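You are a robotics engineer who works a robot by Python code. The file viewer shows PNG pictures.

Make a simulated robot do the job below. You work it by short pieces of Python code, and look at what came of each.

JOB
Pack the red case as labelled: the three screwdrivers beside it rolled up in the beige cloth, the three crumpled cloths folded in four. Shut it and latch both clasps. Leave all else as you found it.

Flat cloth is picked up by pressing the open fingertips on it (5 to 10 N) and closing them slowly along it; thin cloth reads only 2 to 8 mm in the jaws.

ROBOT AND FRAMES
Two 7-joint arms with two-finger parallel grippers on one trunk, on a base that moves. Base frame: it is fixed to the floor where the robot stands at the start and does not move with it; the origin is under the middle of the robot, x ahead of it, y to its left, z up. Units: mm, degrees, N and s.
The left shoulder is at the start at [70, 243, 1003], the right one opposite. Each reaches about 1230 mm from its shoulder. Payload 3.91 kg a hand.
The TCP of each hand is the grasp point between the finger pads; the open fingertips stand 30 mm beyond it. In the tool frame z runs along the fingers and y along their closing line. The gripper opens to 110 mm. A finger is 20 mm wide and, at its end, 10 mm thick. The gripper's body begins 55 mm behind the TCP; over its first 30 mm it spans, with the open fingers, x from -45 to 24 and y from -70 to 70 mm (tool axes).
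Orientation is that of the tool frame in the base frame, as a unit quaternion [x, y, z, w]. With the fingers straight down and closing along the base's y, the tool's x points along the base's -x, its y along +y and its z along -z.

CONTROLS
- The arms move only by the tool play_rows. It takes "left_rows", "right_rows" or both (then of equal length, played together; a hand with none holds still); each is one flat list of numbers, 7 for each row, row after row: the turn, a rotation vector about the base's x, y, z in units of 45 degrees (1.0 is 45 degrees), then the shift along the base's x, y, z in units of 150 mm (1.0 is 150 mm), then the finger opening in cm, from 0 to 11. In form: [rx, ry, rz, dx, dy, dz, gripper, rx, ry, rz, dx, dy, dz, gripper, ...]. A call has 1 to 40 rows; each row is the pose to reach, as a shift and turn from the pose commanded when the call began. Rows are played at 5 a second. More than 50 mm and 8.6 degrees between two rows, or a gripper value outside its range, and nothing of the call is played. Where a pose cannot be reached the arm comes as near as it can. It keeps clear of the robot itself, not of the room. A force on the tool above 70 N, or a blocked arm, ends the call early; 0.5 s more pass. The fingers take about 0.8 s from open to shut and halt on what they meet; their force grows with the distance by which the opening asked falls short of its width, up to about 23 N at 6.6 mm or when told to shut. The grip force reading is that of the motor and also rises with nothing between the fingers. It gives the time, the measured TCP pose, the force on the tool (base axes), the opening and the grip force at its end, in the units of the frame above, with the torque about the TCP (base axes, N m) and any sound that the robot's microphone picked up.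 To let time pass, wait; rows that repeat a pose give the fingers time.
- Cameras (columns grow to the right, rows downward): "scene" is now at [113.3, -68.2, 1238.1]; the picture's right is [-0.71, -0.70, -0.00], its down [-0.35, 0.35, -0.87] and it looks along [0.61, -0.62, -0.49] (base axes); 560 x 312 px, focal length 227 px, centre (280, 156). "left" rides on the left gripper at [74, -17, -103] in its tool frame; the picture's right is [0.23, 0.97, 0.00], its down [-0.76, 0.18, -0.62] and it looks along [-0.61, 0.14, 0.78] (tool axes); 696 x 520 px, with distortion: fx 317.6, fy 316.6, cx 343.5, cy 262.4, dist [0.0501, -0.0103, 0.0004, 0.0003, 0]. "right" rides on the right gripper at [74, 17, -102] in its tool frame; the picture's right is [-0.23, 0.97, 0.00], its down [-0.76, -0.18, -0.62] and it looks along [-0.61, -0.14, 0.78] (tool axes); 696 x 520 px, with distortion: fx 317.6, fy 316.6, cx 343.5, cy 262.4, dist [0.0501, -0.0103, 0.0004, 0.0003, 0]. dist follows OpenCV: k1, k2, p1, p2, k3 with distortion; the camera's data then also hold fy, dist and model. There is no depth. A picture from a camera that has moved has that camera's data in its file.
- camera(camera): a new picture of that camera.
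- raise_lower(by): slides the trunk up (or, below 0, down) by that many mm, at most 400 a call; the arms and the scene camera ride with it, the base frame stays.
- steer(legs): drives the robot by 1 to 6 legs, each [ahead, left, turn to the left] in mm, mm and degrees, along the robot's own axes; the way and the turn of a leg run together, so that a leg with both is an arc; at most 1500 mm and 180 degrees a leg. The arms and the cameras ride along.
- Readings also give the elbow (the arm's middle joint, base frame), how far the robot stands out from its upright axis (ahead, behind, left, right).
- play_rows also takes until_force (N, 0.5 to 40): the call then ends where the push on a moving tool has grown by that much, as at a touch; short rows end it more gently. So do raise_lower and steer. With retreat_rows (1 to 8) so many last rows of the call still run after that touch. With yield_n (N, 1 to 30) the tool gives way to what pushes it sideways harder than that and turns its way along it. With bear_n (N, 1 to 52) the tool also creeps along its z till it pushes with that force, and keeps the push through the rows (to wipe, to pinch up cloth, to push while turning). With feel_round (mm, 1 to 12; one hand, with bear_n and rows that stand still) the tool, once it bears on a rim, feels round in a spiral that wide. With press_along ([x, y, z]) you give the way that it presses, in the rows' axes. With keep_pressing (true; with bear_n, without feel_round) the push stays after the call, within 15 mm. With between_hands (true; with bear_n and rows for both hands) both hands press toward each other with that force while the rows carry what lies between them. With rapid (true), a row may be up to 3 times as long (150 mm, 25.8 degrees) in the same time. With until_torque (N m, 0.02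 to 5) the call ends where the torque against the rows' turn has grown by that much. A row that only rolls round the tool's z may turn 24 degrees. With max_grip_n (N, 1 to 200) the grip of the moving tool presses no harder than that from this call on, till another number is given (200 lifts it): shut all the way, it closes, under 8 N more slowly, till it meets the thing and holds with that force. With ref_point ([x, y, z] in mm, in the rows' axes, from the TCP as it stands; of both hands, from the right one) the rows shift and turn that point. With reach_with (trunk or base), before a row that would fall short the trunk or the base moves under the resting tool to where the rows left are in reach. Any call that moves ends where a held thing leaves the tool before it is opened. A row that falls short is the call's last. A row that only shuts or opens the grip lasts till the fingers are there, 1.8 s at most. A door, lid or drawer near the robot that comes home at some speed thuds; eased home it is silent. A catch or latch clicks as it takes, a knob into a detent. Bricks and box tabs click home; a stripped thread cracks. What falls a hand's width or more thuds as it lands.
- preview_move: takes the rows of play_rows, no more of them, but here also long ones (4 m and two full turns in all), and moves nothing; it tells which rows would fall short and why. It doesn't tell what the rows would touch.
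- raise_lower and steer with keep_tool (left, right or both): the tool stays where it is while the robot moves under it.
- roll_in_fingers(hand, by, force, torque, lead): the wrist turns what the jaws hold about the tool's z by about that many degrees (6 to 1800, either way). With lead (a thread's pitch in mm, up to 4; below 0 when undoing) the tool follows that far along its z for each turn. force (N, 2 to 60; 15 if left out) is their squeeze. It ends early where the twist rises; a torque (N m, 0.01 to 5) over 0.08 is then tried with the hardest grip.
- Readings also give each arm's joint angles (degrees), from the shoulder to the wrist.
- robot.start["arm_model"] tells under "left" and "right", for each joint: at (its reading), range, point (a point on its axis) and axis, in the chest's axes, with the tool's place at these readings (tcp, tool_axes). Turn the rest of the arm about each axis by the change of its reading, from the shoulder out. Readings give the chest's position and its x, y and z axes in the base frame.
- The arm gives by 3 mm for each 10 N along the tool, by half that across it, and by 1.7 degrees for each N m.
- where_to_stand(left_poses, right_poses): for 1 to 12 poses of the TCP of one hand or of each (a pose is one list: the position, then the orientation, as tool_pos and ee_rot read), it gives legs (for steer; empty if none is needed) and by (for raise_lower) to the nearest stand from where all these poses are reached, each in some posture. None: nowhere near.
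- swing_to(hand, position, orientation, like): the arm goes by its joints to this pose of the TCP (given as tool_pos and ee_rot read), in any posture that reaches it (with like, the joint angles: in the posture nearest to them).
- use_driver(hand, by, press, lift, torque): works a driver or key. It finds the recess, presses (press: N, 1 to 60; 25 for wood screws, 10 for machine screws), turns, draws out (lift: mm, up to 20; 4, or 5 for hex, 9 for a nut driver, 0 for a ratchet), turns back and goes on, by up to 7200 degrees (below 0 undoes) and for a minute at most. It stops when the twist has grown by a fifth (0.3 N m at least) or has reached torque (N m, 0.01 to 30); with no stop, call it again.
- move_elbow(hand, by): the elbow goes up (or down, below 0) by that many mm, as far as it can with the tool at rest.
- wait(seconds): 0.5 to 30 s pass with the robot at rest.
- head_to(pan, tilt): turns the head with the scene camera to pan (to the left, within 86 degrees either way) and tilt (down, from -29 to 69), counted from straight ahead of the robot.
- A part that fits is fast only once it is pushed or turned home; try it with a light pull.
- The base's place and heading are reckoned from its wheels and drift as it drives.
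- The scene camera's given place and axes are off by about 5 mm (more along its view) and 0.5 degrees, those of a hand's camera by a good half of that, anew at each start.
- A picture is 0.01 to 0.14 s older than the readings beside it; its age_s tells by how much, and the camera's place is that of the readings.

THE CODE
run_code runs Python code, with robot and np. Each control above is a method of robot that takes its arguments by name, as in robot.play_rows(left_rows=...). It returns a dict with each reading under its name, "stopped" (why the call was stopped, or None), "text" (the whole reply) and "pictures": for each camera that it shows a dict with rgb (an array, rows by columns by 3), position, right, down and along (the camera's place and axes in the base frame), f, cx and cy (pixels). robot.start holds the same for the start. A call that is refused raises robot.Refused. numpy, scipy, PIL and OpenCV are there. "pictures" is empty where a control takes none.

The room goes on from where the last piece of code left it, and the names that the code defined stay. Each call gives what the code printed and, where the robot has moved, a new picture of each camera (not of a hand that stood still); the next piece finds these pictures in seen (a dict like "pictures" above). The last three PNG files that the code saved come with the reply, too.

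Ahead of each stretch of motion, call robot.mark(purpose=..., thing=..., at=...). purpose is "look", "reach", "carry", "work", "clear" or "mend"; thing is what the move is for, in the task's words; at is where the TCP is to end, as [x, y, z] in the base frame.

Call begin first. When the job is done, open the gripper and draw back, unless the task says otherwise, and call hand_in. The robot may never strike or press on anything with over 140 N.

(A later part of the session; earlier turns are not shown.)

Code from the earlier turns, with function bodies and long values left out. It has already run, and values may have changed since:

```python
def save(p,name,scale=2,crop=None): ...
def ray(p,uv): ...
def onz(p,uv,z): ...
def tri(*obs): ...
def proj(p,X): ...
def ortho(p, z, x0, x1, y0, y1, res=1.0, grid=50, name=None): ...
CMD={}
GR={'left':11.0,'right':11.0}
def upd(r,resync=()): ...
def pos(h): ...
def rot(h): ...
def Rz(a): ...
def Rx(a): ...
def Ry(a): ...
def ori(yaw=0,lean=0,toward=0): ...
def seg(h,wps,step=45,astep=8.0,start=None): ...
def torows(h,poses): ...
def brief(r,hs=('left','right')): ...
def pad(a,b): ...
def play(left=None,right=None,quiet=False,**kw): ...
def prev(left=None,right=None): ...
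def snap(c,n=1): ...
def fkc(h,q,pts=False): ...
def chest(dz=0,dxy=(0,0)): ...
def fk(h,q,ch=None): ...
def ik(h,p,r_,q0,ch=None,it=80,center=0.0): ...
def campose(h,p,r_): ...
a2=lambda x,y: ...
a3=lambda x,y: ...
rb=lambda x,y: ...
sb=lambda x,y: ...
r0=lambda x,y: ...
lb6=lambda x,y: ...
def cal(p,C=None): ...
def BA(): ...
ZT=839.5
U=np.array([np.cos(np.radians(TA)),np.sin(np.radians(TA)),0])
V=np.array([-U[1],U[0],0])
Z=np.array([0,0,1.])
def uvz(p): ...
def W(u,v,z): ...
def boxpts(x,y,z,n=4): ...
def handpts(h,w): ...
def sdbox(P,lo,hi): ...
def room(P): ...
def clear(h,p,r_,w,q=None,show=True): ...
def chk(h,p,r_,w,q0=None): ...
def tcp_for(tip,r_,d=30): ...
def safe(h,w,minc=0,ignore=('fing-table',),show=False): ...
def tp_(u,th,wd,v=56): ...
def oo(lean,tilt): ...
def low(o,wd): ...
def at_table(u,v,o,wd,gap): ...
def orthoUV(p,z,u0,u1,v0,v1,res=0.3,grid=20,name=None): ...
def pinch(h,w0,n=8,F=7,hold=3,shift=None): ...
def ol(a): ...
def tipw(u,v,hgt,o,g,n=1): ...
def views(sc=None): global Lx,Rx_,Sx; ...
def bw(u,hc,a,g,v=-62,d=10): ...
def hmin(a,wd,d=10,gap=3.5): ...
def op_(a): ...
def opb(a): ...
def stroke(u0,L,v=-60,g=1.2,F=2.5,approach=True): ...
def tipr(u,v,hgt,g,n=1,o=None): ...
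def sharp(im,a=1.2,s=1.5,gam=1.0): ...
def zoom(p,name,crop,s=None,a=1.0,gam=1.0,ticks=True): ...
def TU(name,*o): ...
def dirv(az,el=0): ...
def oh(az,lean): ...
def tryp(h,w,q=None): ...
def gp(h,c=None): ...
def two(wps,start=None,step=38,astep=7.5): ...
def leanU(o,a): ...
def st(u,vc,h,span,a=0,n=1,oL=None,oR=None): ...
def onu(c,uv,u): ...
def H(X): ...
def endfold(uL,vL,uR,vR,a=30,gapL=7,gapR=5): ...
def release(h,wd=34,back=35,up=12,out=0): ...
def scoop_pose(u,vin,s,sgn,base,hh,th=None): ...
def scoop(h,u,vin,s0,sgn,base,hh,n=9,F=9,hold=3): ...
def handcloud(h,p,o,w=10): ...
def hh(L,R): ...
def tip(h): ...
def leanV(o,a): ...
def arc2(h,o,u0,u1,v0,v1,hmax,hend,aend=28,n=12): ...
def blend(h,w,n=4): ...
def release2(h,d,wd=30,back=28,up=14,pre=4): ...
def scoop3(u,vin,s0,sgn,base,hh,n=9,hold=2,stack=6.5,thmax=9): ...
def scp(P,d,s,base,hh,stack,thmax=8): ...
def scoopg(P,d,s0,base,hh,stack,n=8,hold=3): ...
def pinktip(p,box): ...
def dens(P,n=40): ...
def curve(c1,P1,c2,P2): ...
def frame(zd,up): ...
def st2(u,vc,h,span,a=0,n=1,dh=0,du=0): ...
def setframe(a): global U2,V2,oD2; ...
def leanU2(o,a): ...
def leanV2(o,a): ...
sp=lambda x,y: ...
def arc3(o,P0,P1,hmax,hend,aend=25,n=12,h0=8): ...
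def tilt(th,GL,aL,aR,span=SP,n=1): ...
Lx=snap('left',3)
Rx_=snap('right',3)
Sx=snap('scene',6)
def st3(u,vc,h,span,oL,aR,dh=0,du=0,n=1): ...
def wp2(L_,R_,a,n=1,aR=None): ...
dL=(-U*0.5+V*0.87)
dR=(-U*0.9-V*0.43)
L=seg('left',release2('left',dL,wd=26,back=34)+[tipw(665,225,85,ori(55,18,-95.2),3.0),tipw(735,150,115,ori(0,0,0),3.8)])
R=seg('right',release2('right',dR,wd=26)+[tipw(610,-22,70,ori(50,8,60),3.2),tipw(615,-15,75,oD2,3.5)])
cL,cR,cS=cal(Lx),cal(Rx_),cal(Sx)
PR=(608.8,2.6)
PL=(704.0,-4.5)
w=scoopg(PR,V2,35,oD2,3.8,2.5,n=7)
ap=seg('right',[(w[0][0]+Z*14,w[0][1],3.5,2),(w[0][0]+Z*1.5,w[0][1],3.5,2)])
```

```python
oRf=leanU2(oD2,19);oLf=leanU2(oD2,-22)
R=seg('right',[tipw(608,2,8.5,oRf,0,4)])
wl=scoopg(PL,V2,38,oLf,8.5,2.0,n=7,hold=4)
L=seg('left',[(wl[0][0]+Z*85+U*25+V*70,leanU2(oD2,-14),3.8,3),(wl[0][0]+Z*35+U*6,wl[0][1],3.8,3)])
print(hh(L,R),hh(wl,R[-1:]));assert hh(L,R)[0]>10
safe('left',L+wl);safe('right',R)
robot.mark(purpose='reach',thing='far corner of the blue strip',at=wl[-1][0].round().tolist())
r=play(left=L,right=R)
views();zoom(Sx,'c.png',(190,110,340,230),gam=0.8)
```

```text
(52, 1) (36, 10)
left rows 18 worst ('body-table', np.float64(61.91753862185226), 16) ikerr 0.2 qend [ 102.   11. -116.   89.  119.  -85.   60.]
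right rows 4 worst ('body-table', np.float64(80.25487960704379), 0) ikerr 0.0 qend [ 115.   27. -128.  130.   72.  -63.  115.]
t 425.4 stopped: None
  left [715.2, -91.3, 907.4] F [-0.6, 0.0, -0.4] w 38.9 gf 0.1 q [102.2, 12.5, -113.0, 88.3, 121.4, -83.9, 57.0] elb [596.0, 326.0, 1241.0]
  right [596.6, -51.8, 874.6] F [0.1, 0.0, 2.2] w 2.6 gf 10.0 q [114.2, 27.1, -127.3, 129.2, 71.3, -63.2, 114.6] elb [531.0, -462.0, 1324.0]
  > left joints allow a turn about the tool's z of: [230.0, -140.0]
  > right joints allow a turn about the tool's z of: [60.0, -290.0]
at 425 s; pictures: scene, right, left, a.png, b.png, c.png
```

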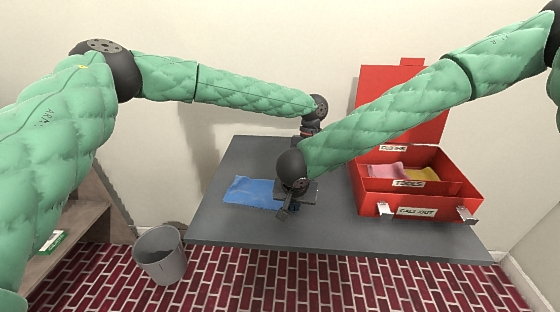

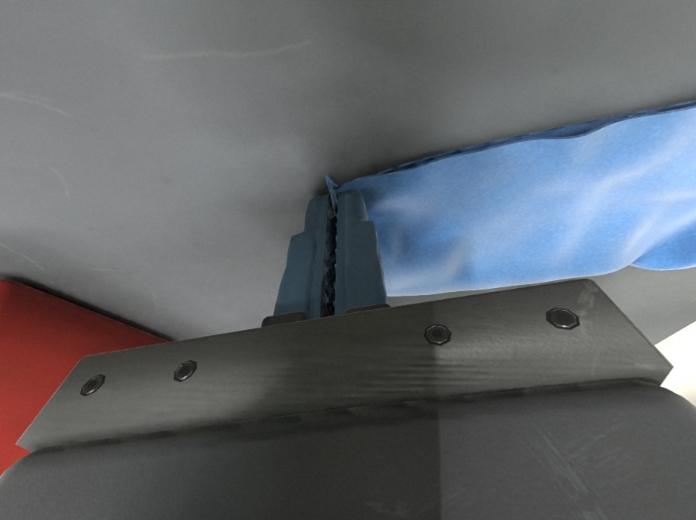

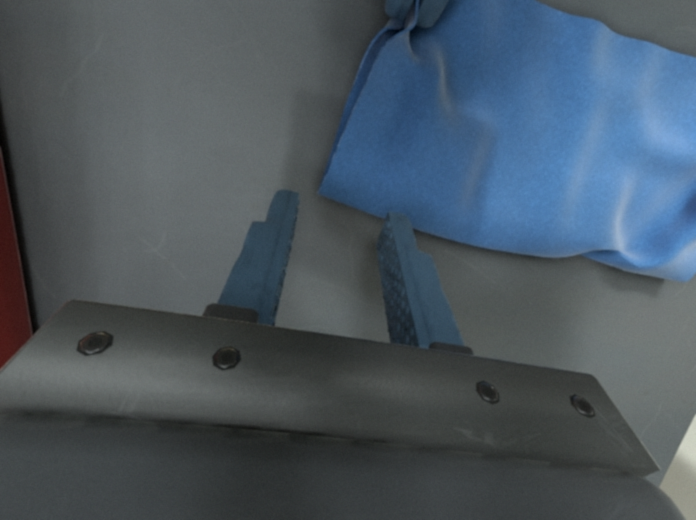

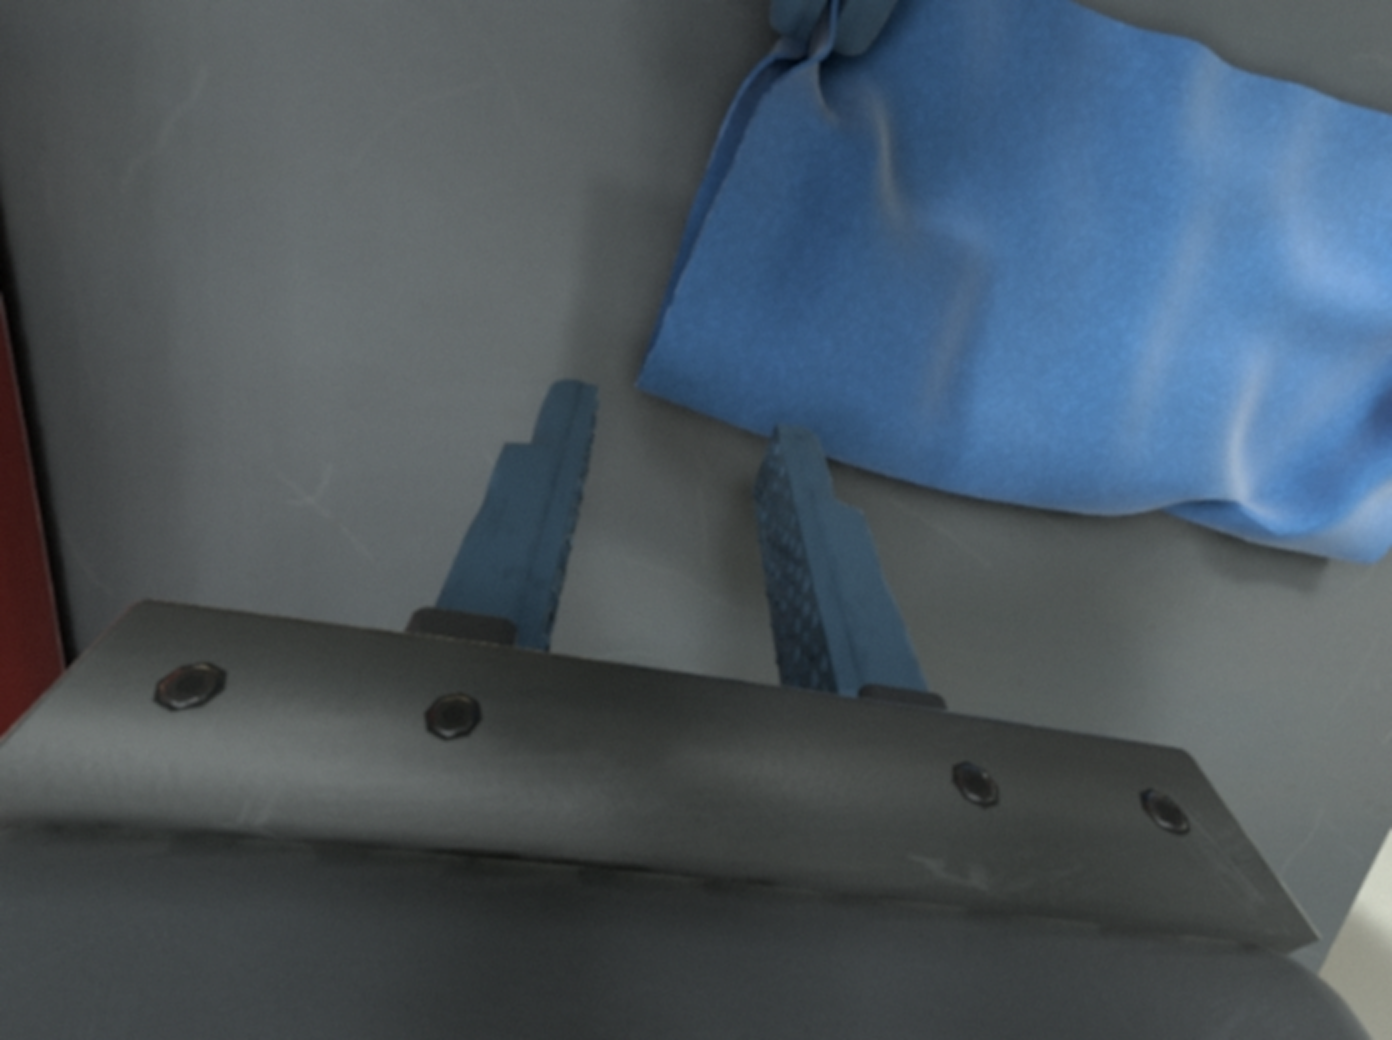

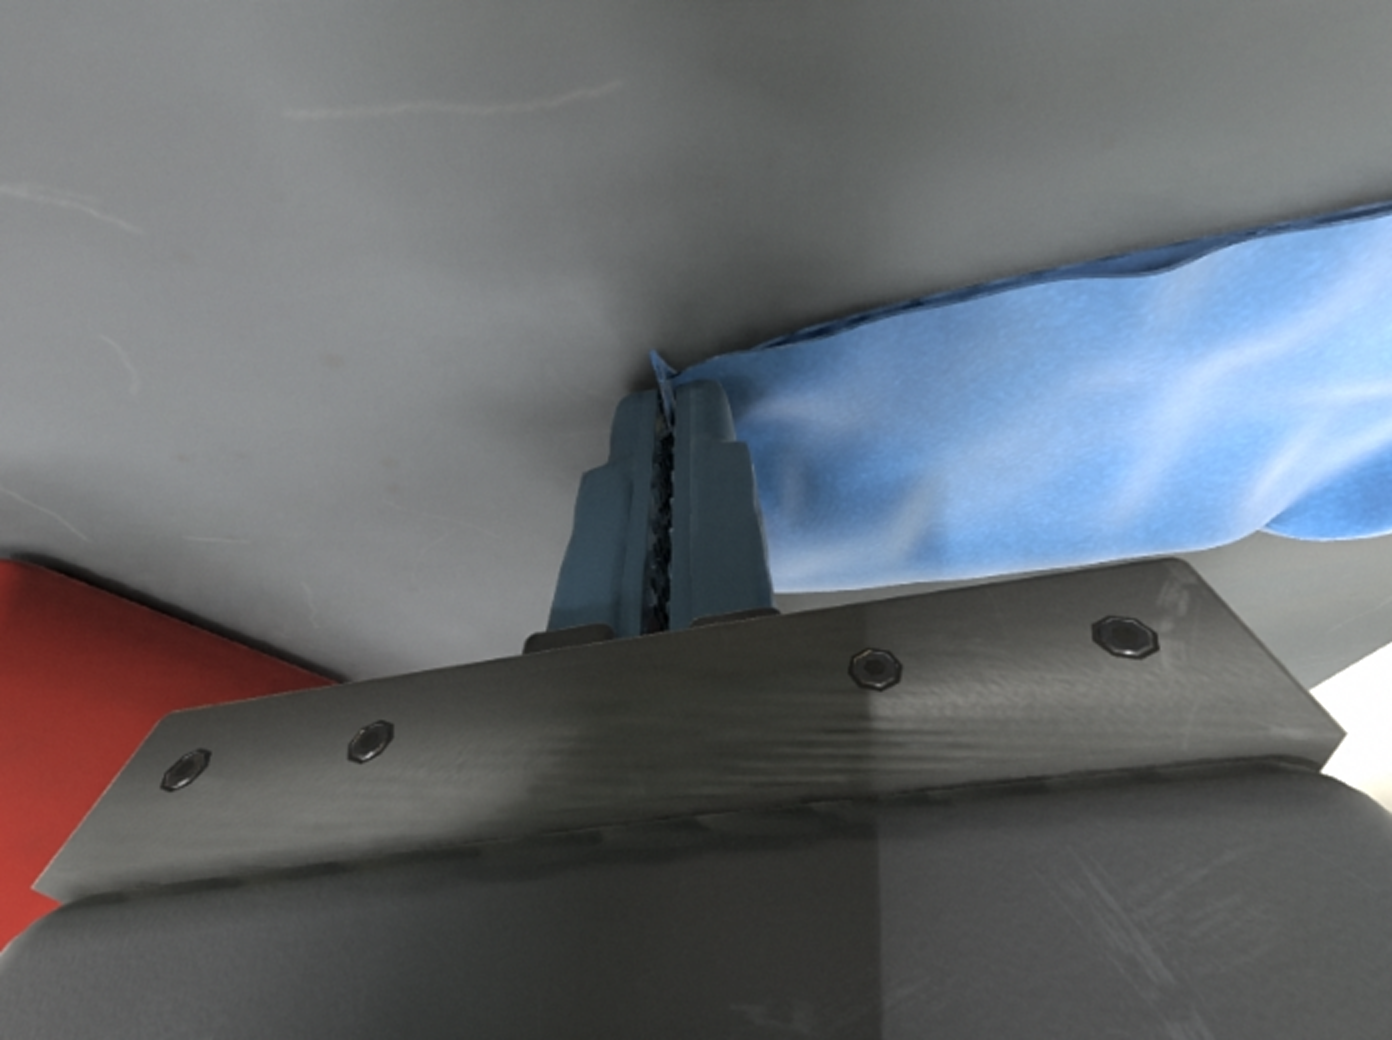

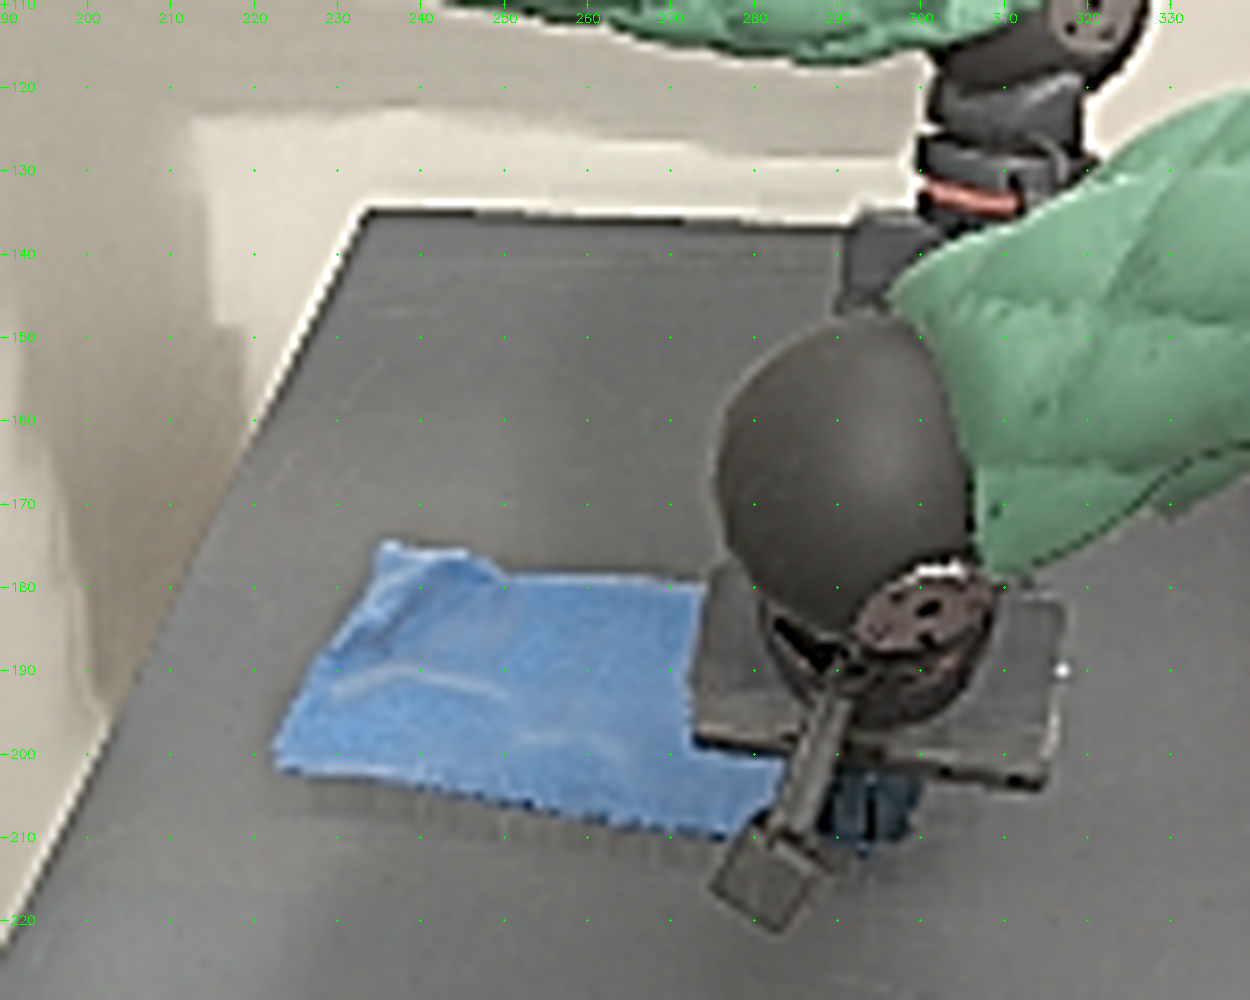

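```python
cL=cal(Lx)
for hh_ in(4,10): print(hh_,H(onz(cL,(319,192),ZT+hh_)),H(onz(cL,(385,217),ZT+hh_)),H(onz(cL,(338,140),ZT+hh_)))
F=H(onz(cL,(319,192),ZT+7))
PL=(F[0]+2.35-15.5,F[1]+27.5+1.3);print(PL)
wl=scoopg(PL,V2,40,oLf,8.5,2.0,n=7,hold=4)
ap=seg('left',[(wl[0][0]+Z*12,wl[0][1],4.0,1),(wl[0][0]+Z*1,wl[0][1],4.0,2)])
R0=[CMD['right']+(0,)]
print(hh(ap+wl,R0));assert hh(ap+wl,R0)[0]>10
safe('left',ap+wl)
play(left=ap)
r=play(left=wl,bear_n=7)
print(tip('left'))
views();zoom(Sx,'c.png',(190,110,340,230),gam=0.8)
```

```text
4 [702.3 -35.5   4. ] [712.7   4.6   4. ] [674.  -27.8   4. ]
10 [701.8 -35.9  10. ] [711.9   2.9  10. ] [674.4 -28.5  10. ]
(np.float64(688.95), np.float64(-6.900000000000003))
(22, 13)
left rows 15 worst ('body-table', np.float64(61.91753862185226), 13) ikerr 0.2 qend [ 103.   12. -116.   91.  119.  -84.   61.]
t 426.3 stopped: None
  left [694.1, -92.6, 873.4] F [-0.8, -0.3, -0.5] w 38.9 gf 0.0 q [100.3, 12.7, -113.7, 90.9, 119.3, -81.4, 59.2] elb [599.0, 328.0, 1223.0]
  > left joints allow a turn about the tool's z of: [230.0, -130.0]
t 429.5 stopped: None
  left [696.0, -75.4, 872.7] F [-0.9, -1.8, 7.2] w 2.6 gf 17.4 q [101.3, 12.2, -115.4, 90.9, 118.1, -84.5, 61.0] elb [598.0, 324.0, 1232.0]
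  > left joints allow a turn about the tool's z of: [240.0, -130.0]
[689.   -7.2   5.7]
at 430 s; pictures: scene, left, a.png, b.png, c.png
```

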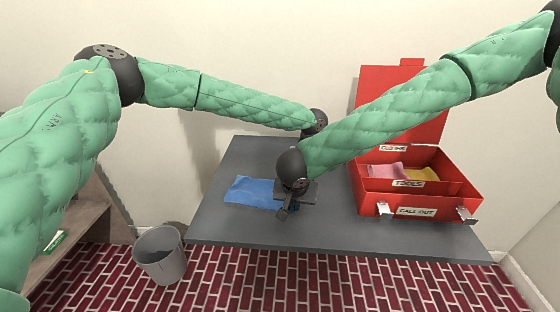

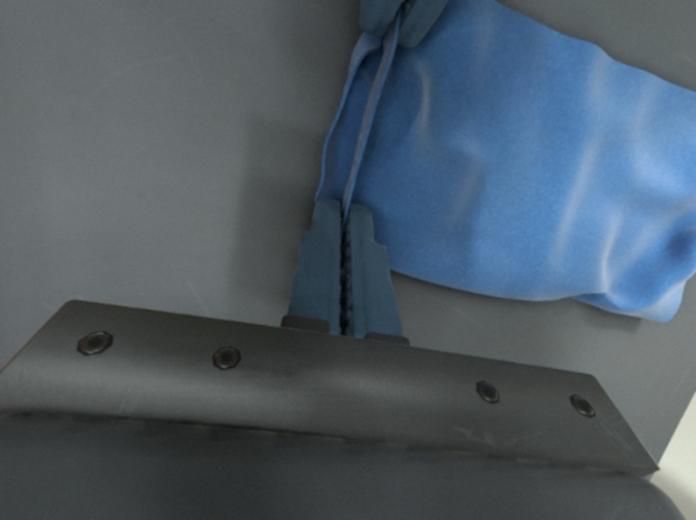

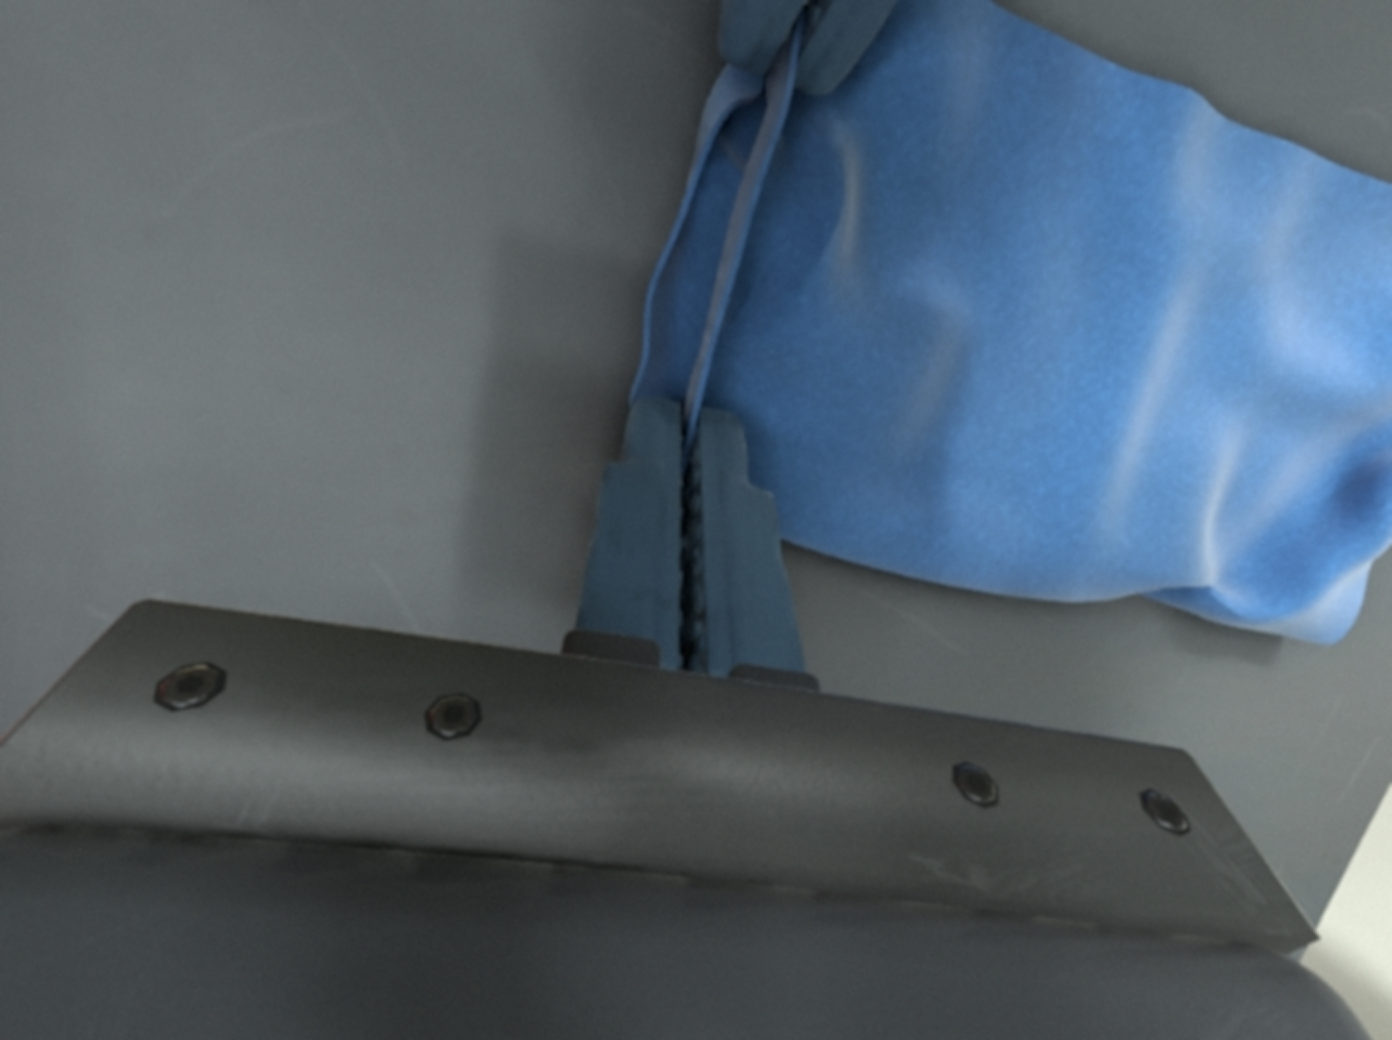

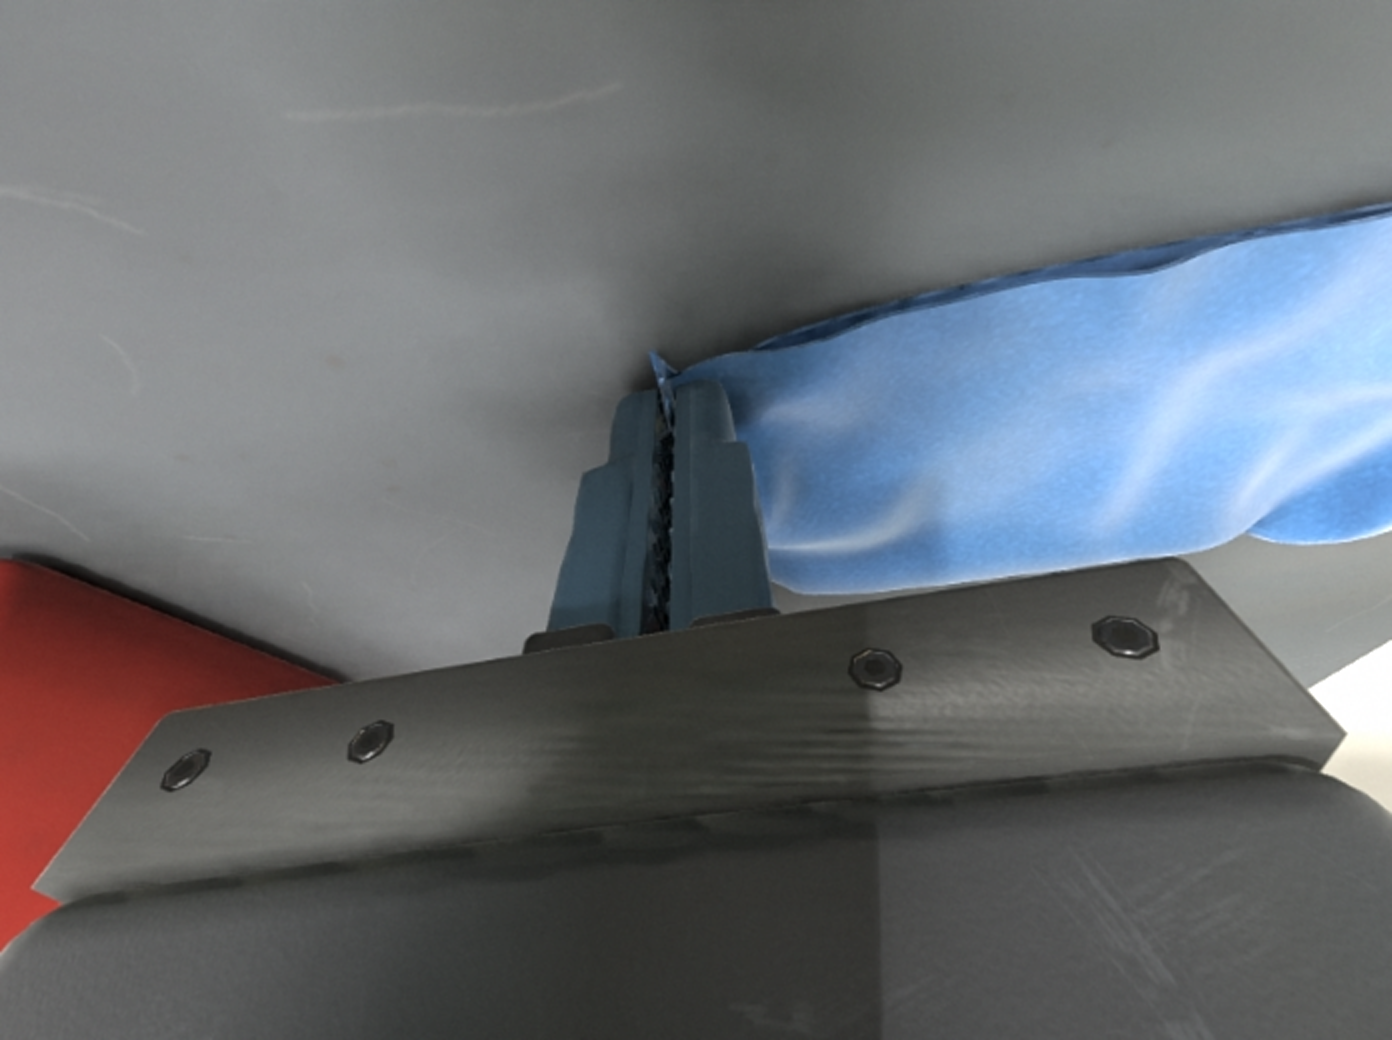

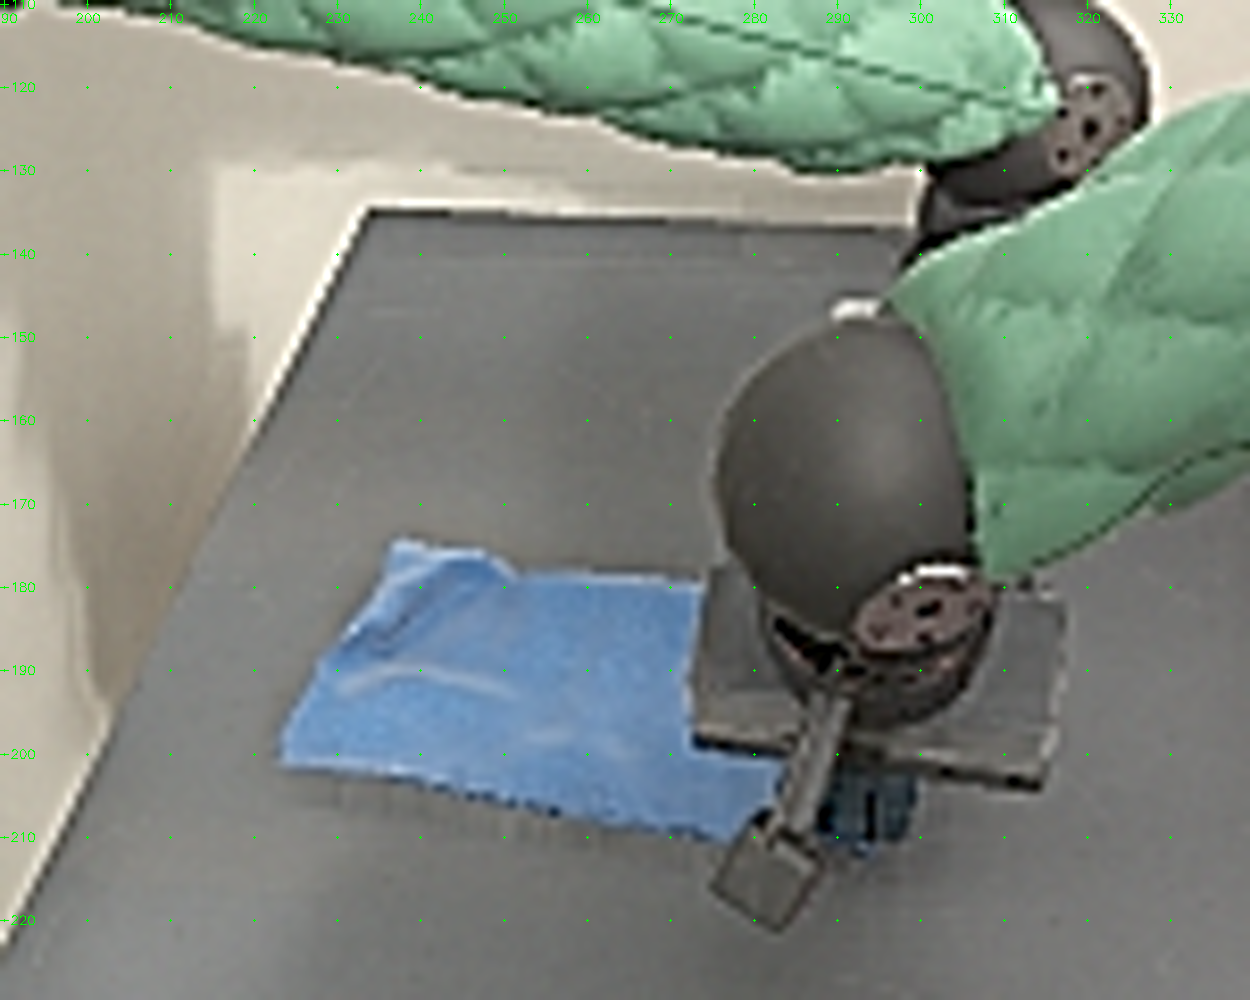

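```python
cL,cS=cal(Lx),cal(Sx)
nL=H(onz(cS,(222.8,201.7),ZT+3));fL=H(onz(cS,(236,174.5),ZT+14));print(nL,fL,H(onz(cL,(668,321),ZT+14)))
P1R=(nL[0]+12.7,nL[1]-25);P1L=(nL[0]+12.7+90,nL[1]-25-9)
R=blend('right',arc3(oRf,tip('right')[:2],P1R,90,19))
L=blend('left',arc3(oLf,tip('left')[:2],P1L,90,24))
print(P1R,P1L,hh(L,R));assert hh(L,R)[0]>10
safe('left',L);safe('right',R)
robot.mark(purpose='work',thing='blue cloth, second fold',at=R[-1][0].round().tolist())
r=play(left=L,right=R)
views();zoom(Sx,'c.png',(190,110,340,230),gam=0.8)
```

```text
[615.9 223.6   3. ] [734.7 209.5  14. ] [737.7 205.4  14. ]
(np.float64(628.6), np.float64(198.6)) (np.float64(718.6), np.float64(189.6)) (24, 0)
left rows 12 worst ('body-table', np.float64(56.05954533954059), 11) ikerr 0.0 qend [  94.   40. -106.   94.  126.  -79.   31.]
right rows 12 worst ('body-table', np.float64(60.66832226202837), 11) ikerr 0.0 qend [ 113.   -4. -123.  102.   96.  -82.  104.]
t 432.4 stopped: None
  left [745.2, 135.3, 885.3] F [-4.5, 0.4, -0.7] w 2.6 gf 17.4 q [93.9, 39.6, -106.1, 93.7, 125.5, -79.1, 30.9] elb [509.0, 560.0, 1163.0]
  right [638.2, 155.7, 881.7] F [3.9, -0.2, 0.8] w 2.6 gf 10.2 q [112.5, -4.2, -123.0, 101.4, 96.6, -82.1, 103.5] elb [574.0, -172.0, 1330.0]
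  > left joints allow a turn about the tool's z of: [210.0, -160.0]
  > right joints allow a turn about the tool's z of: [70.0, -270.0]
at 432 s; pictures: scene, right, left, a.png, b.png, c.png
```

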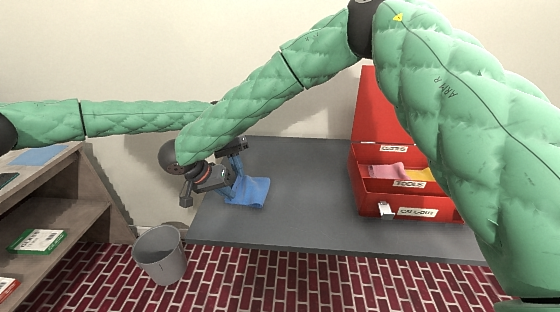

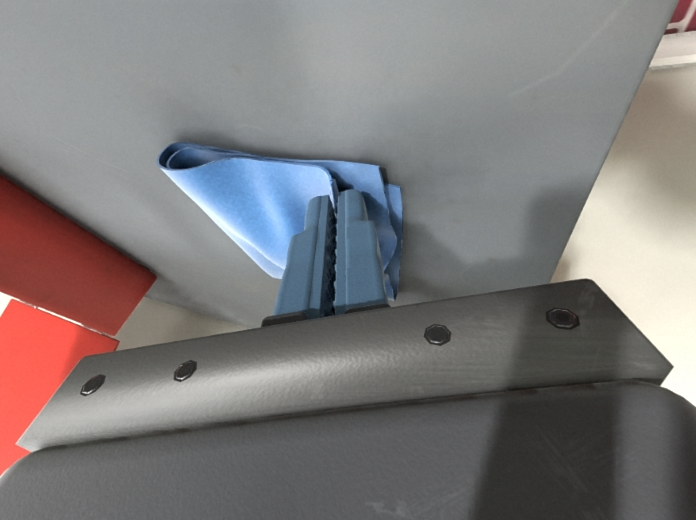

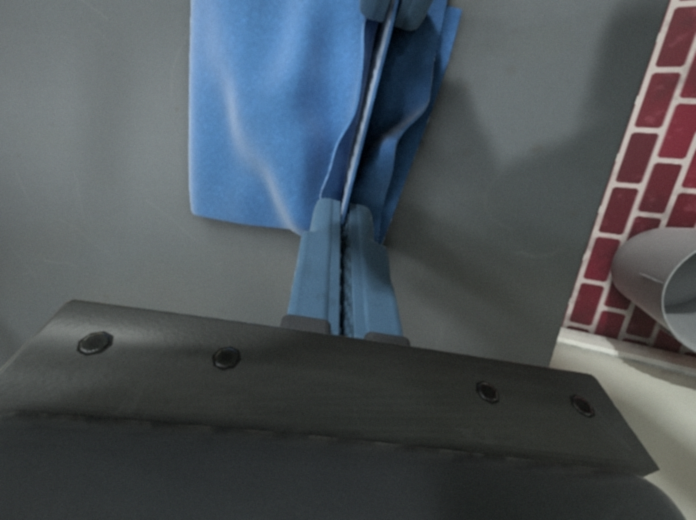

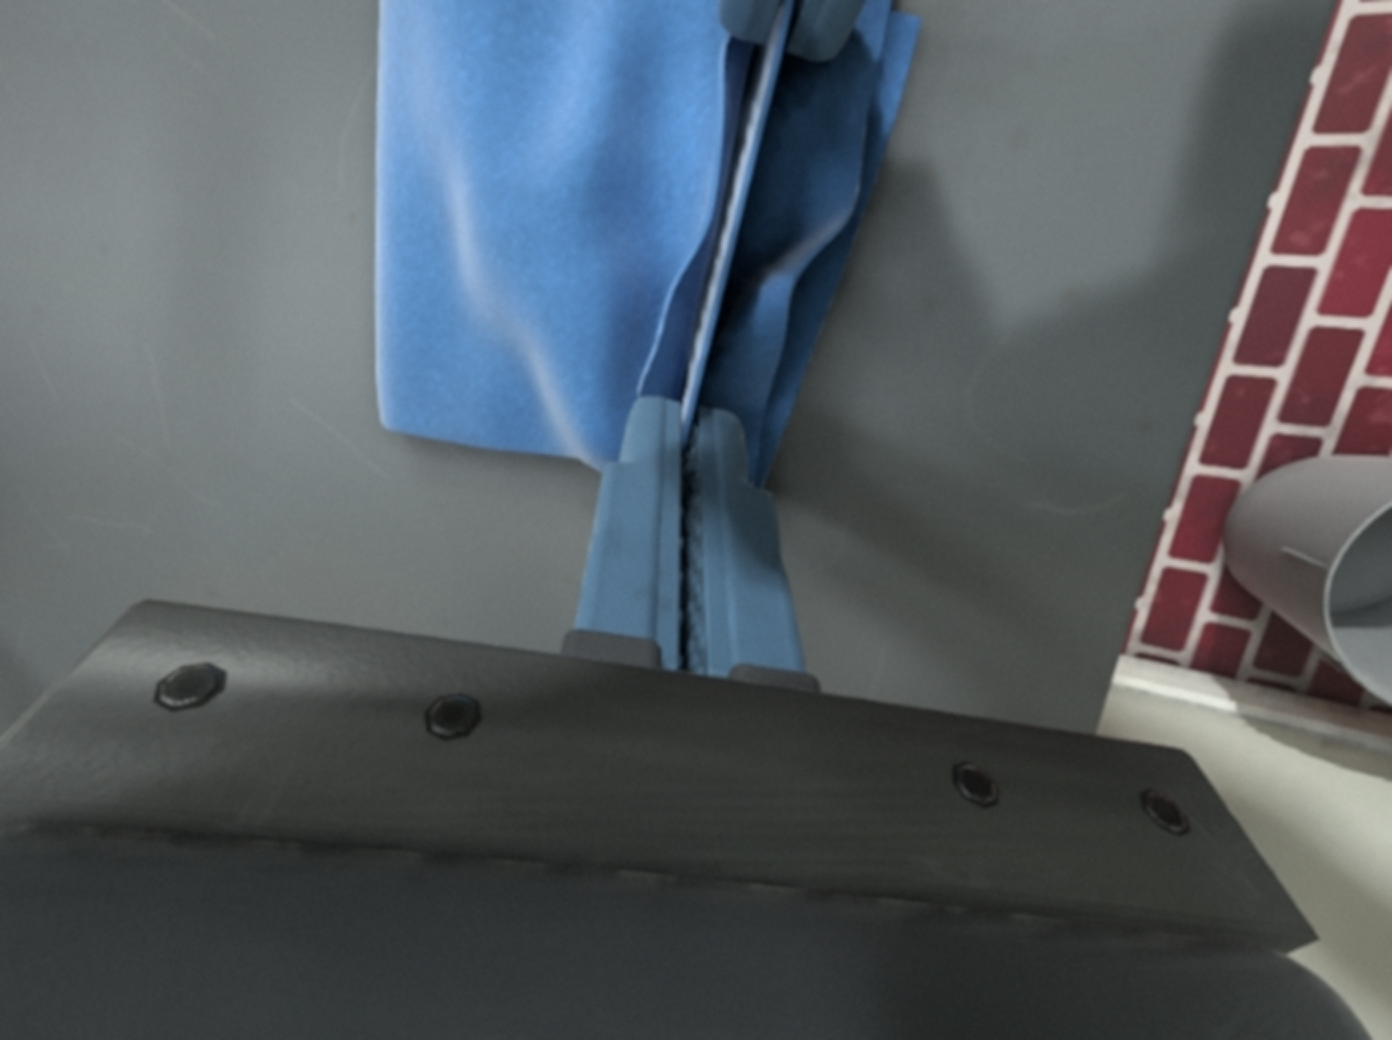

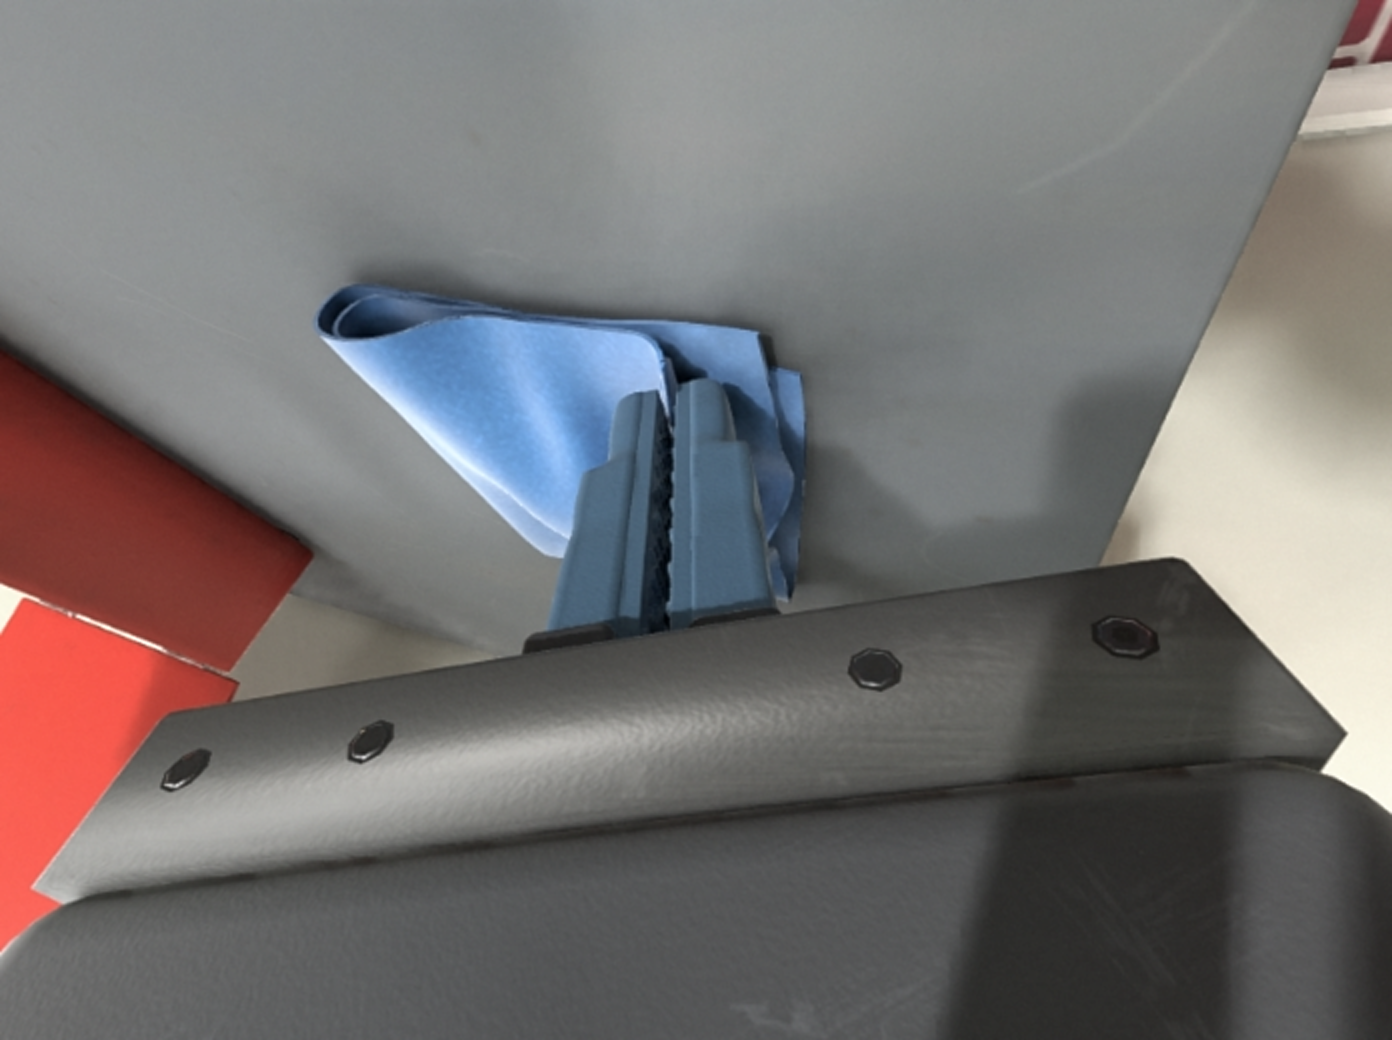

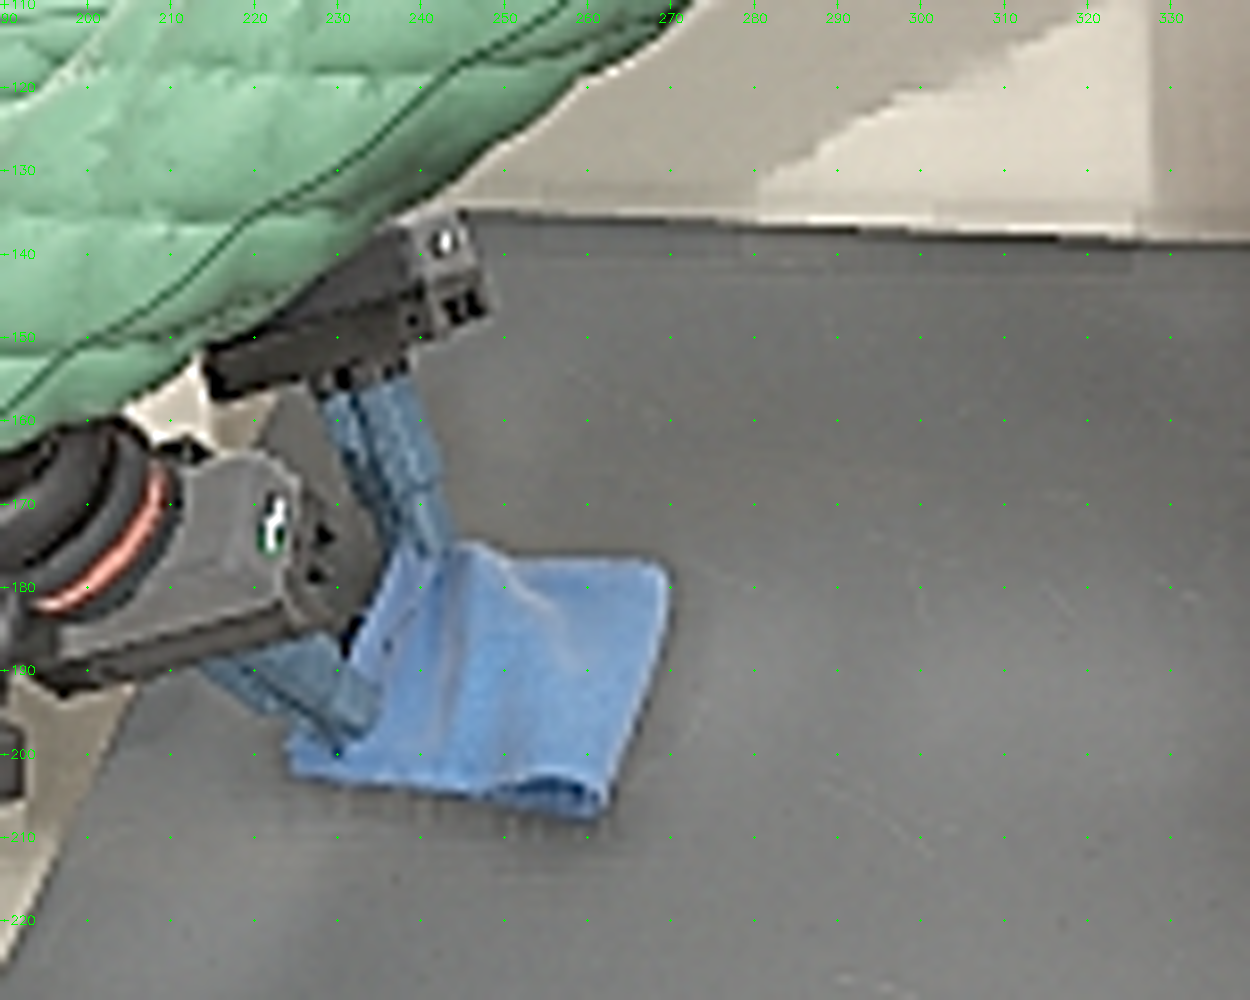

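```python
def rel3(h,wd=1.7):
    p,o=CMD[h];p1=p+V2*8+Z*1
    return [(p1,o,wd,3),(p1+V2*36+Z*6,o,wd,3)]
L=seg('left',rel3('left')+[tipw(760,240,80,leanU2(oD2,-15),3.0),tipw(830,255,150,oD2,4.0)])
R=seg('right',rel3('right')+[tipw(625,235,70,leanU2(oD2,12),3.5),tipw(655,130,80,oD2,4.6)])
print(len(L),len(R),hh(L,R));assert hh(L,R)[0]>10
safe('left',L);safe('right',R)
robot.mark(purpose='clear',thing='blue cloth, folded in four',at=R[-1][0].round().tolist())
r=play(left=L,right=R)
views();zoom(Sx,'a.png',(190,130,300,230),gam=0.8)
orthoUV(cal(Rx_),ZT+6,570,780,60,260,0.25,20,'c.png')
```

```text
13 13 (27, 11)
left rows 13 worst ('body-table', np.float64(53.04640202356495), 0) ikerr 0.1 qend [ 109.   36. -110.   91.  105.  -81.   41.]
right rows 13 worst ('body-table', np.float64(61.00165559536174), 0) ikerr 0.2 qend [ 110.   20. -113.  109.  104.  -69.   93.]
t 435.5 stopped: None
  left [851.0, 179.1, 1019.7] F [-0.8, -0.3, -0.8] w 39.6 gf 0.0 q [108.8, 36.4, -110.5, 90.4, 105.3, -81.0, 40.1] elb [505.0, 536.0, 1276.0]
  right [664.9, 70.8, 946.9] F [-0.1, 0.3, 0.5] w 46.2 gf 0.1 q [109.7, 19.7, -113.2, 108.1, 103.7, -69.1, 92.1] elb [565.0, -392.0, 1304.0]
  > left joints allow a turn about the tool's z of: [210.0, -140.0]
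  > right joints allow a turn about the tool's z of: [100.0, -260.0]
at 435 s; pictures: scene, right, left, b.png, a.png, c.png
```

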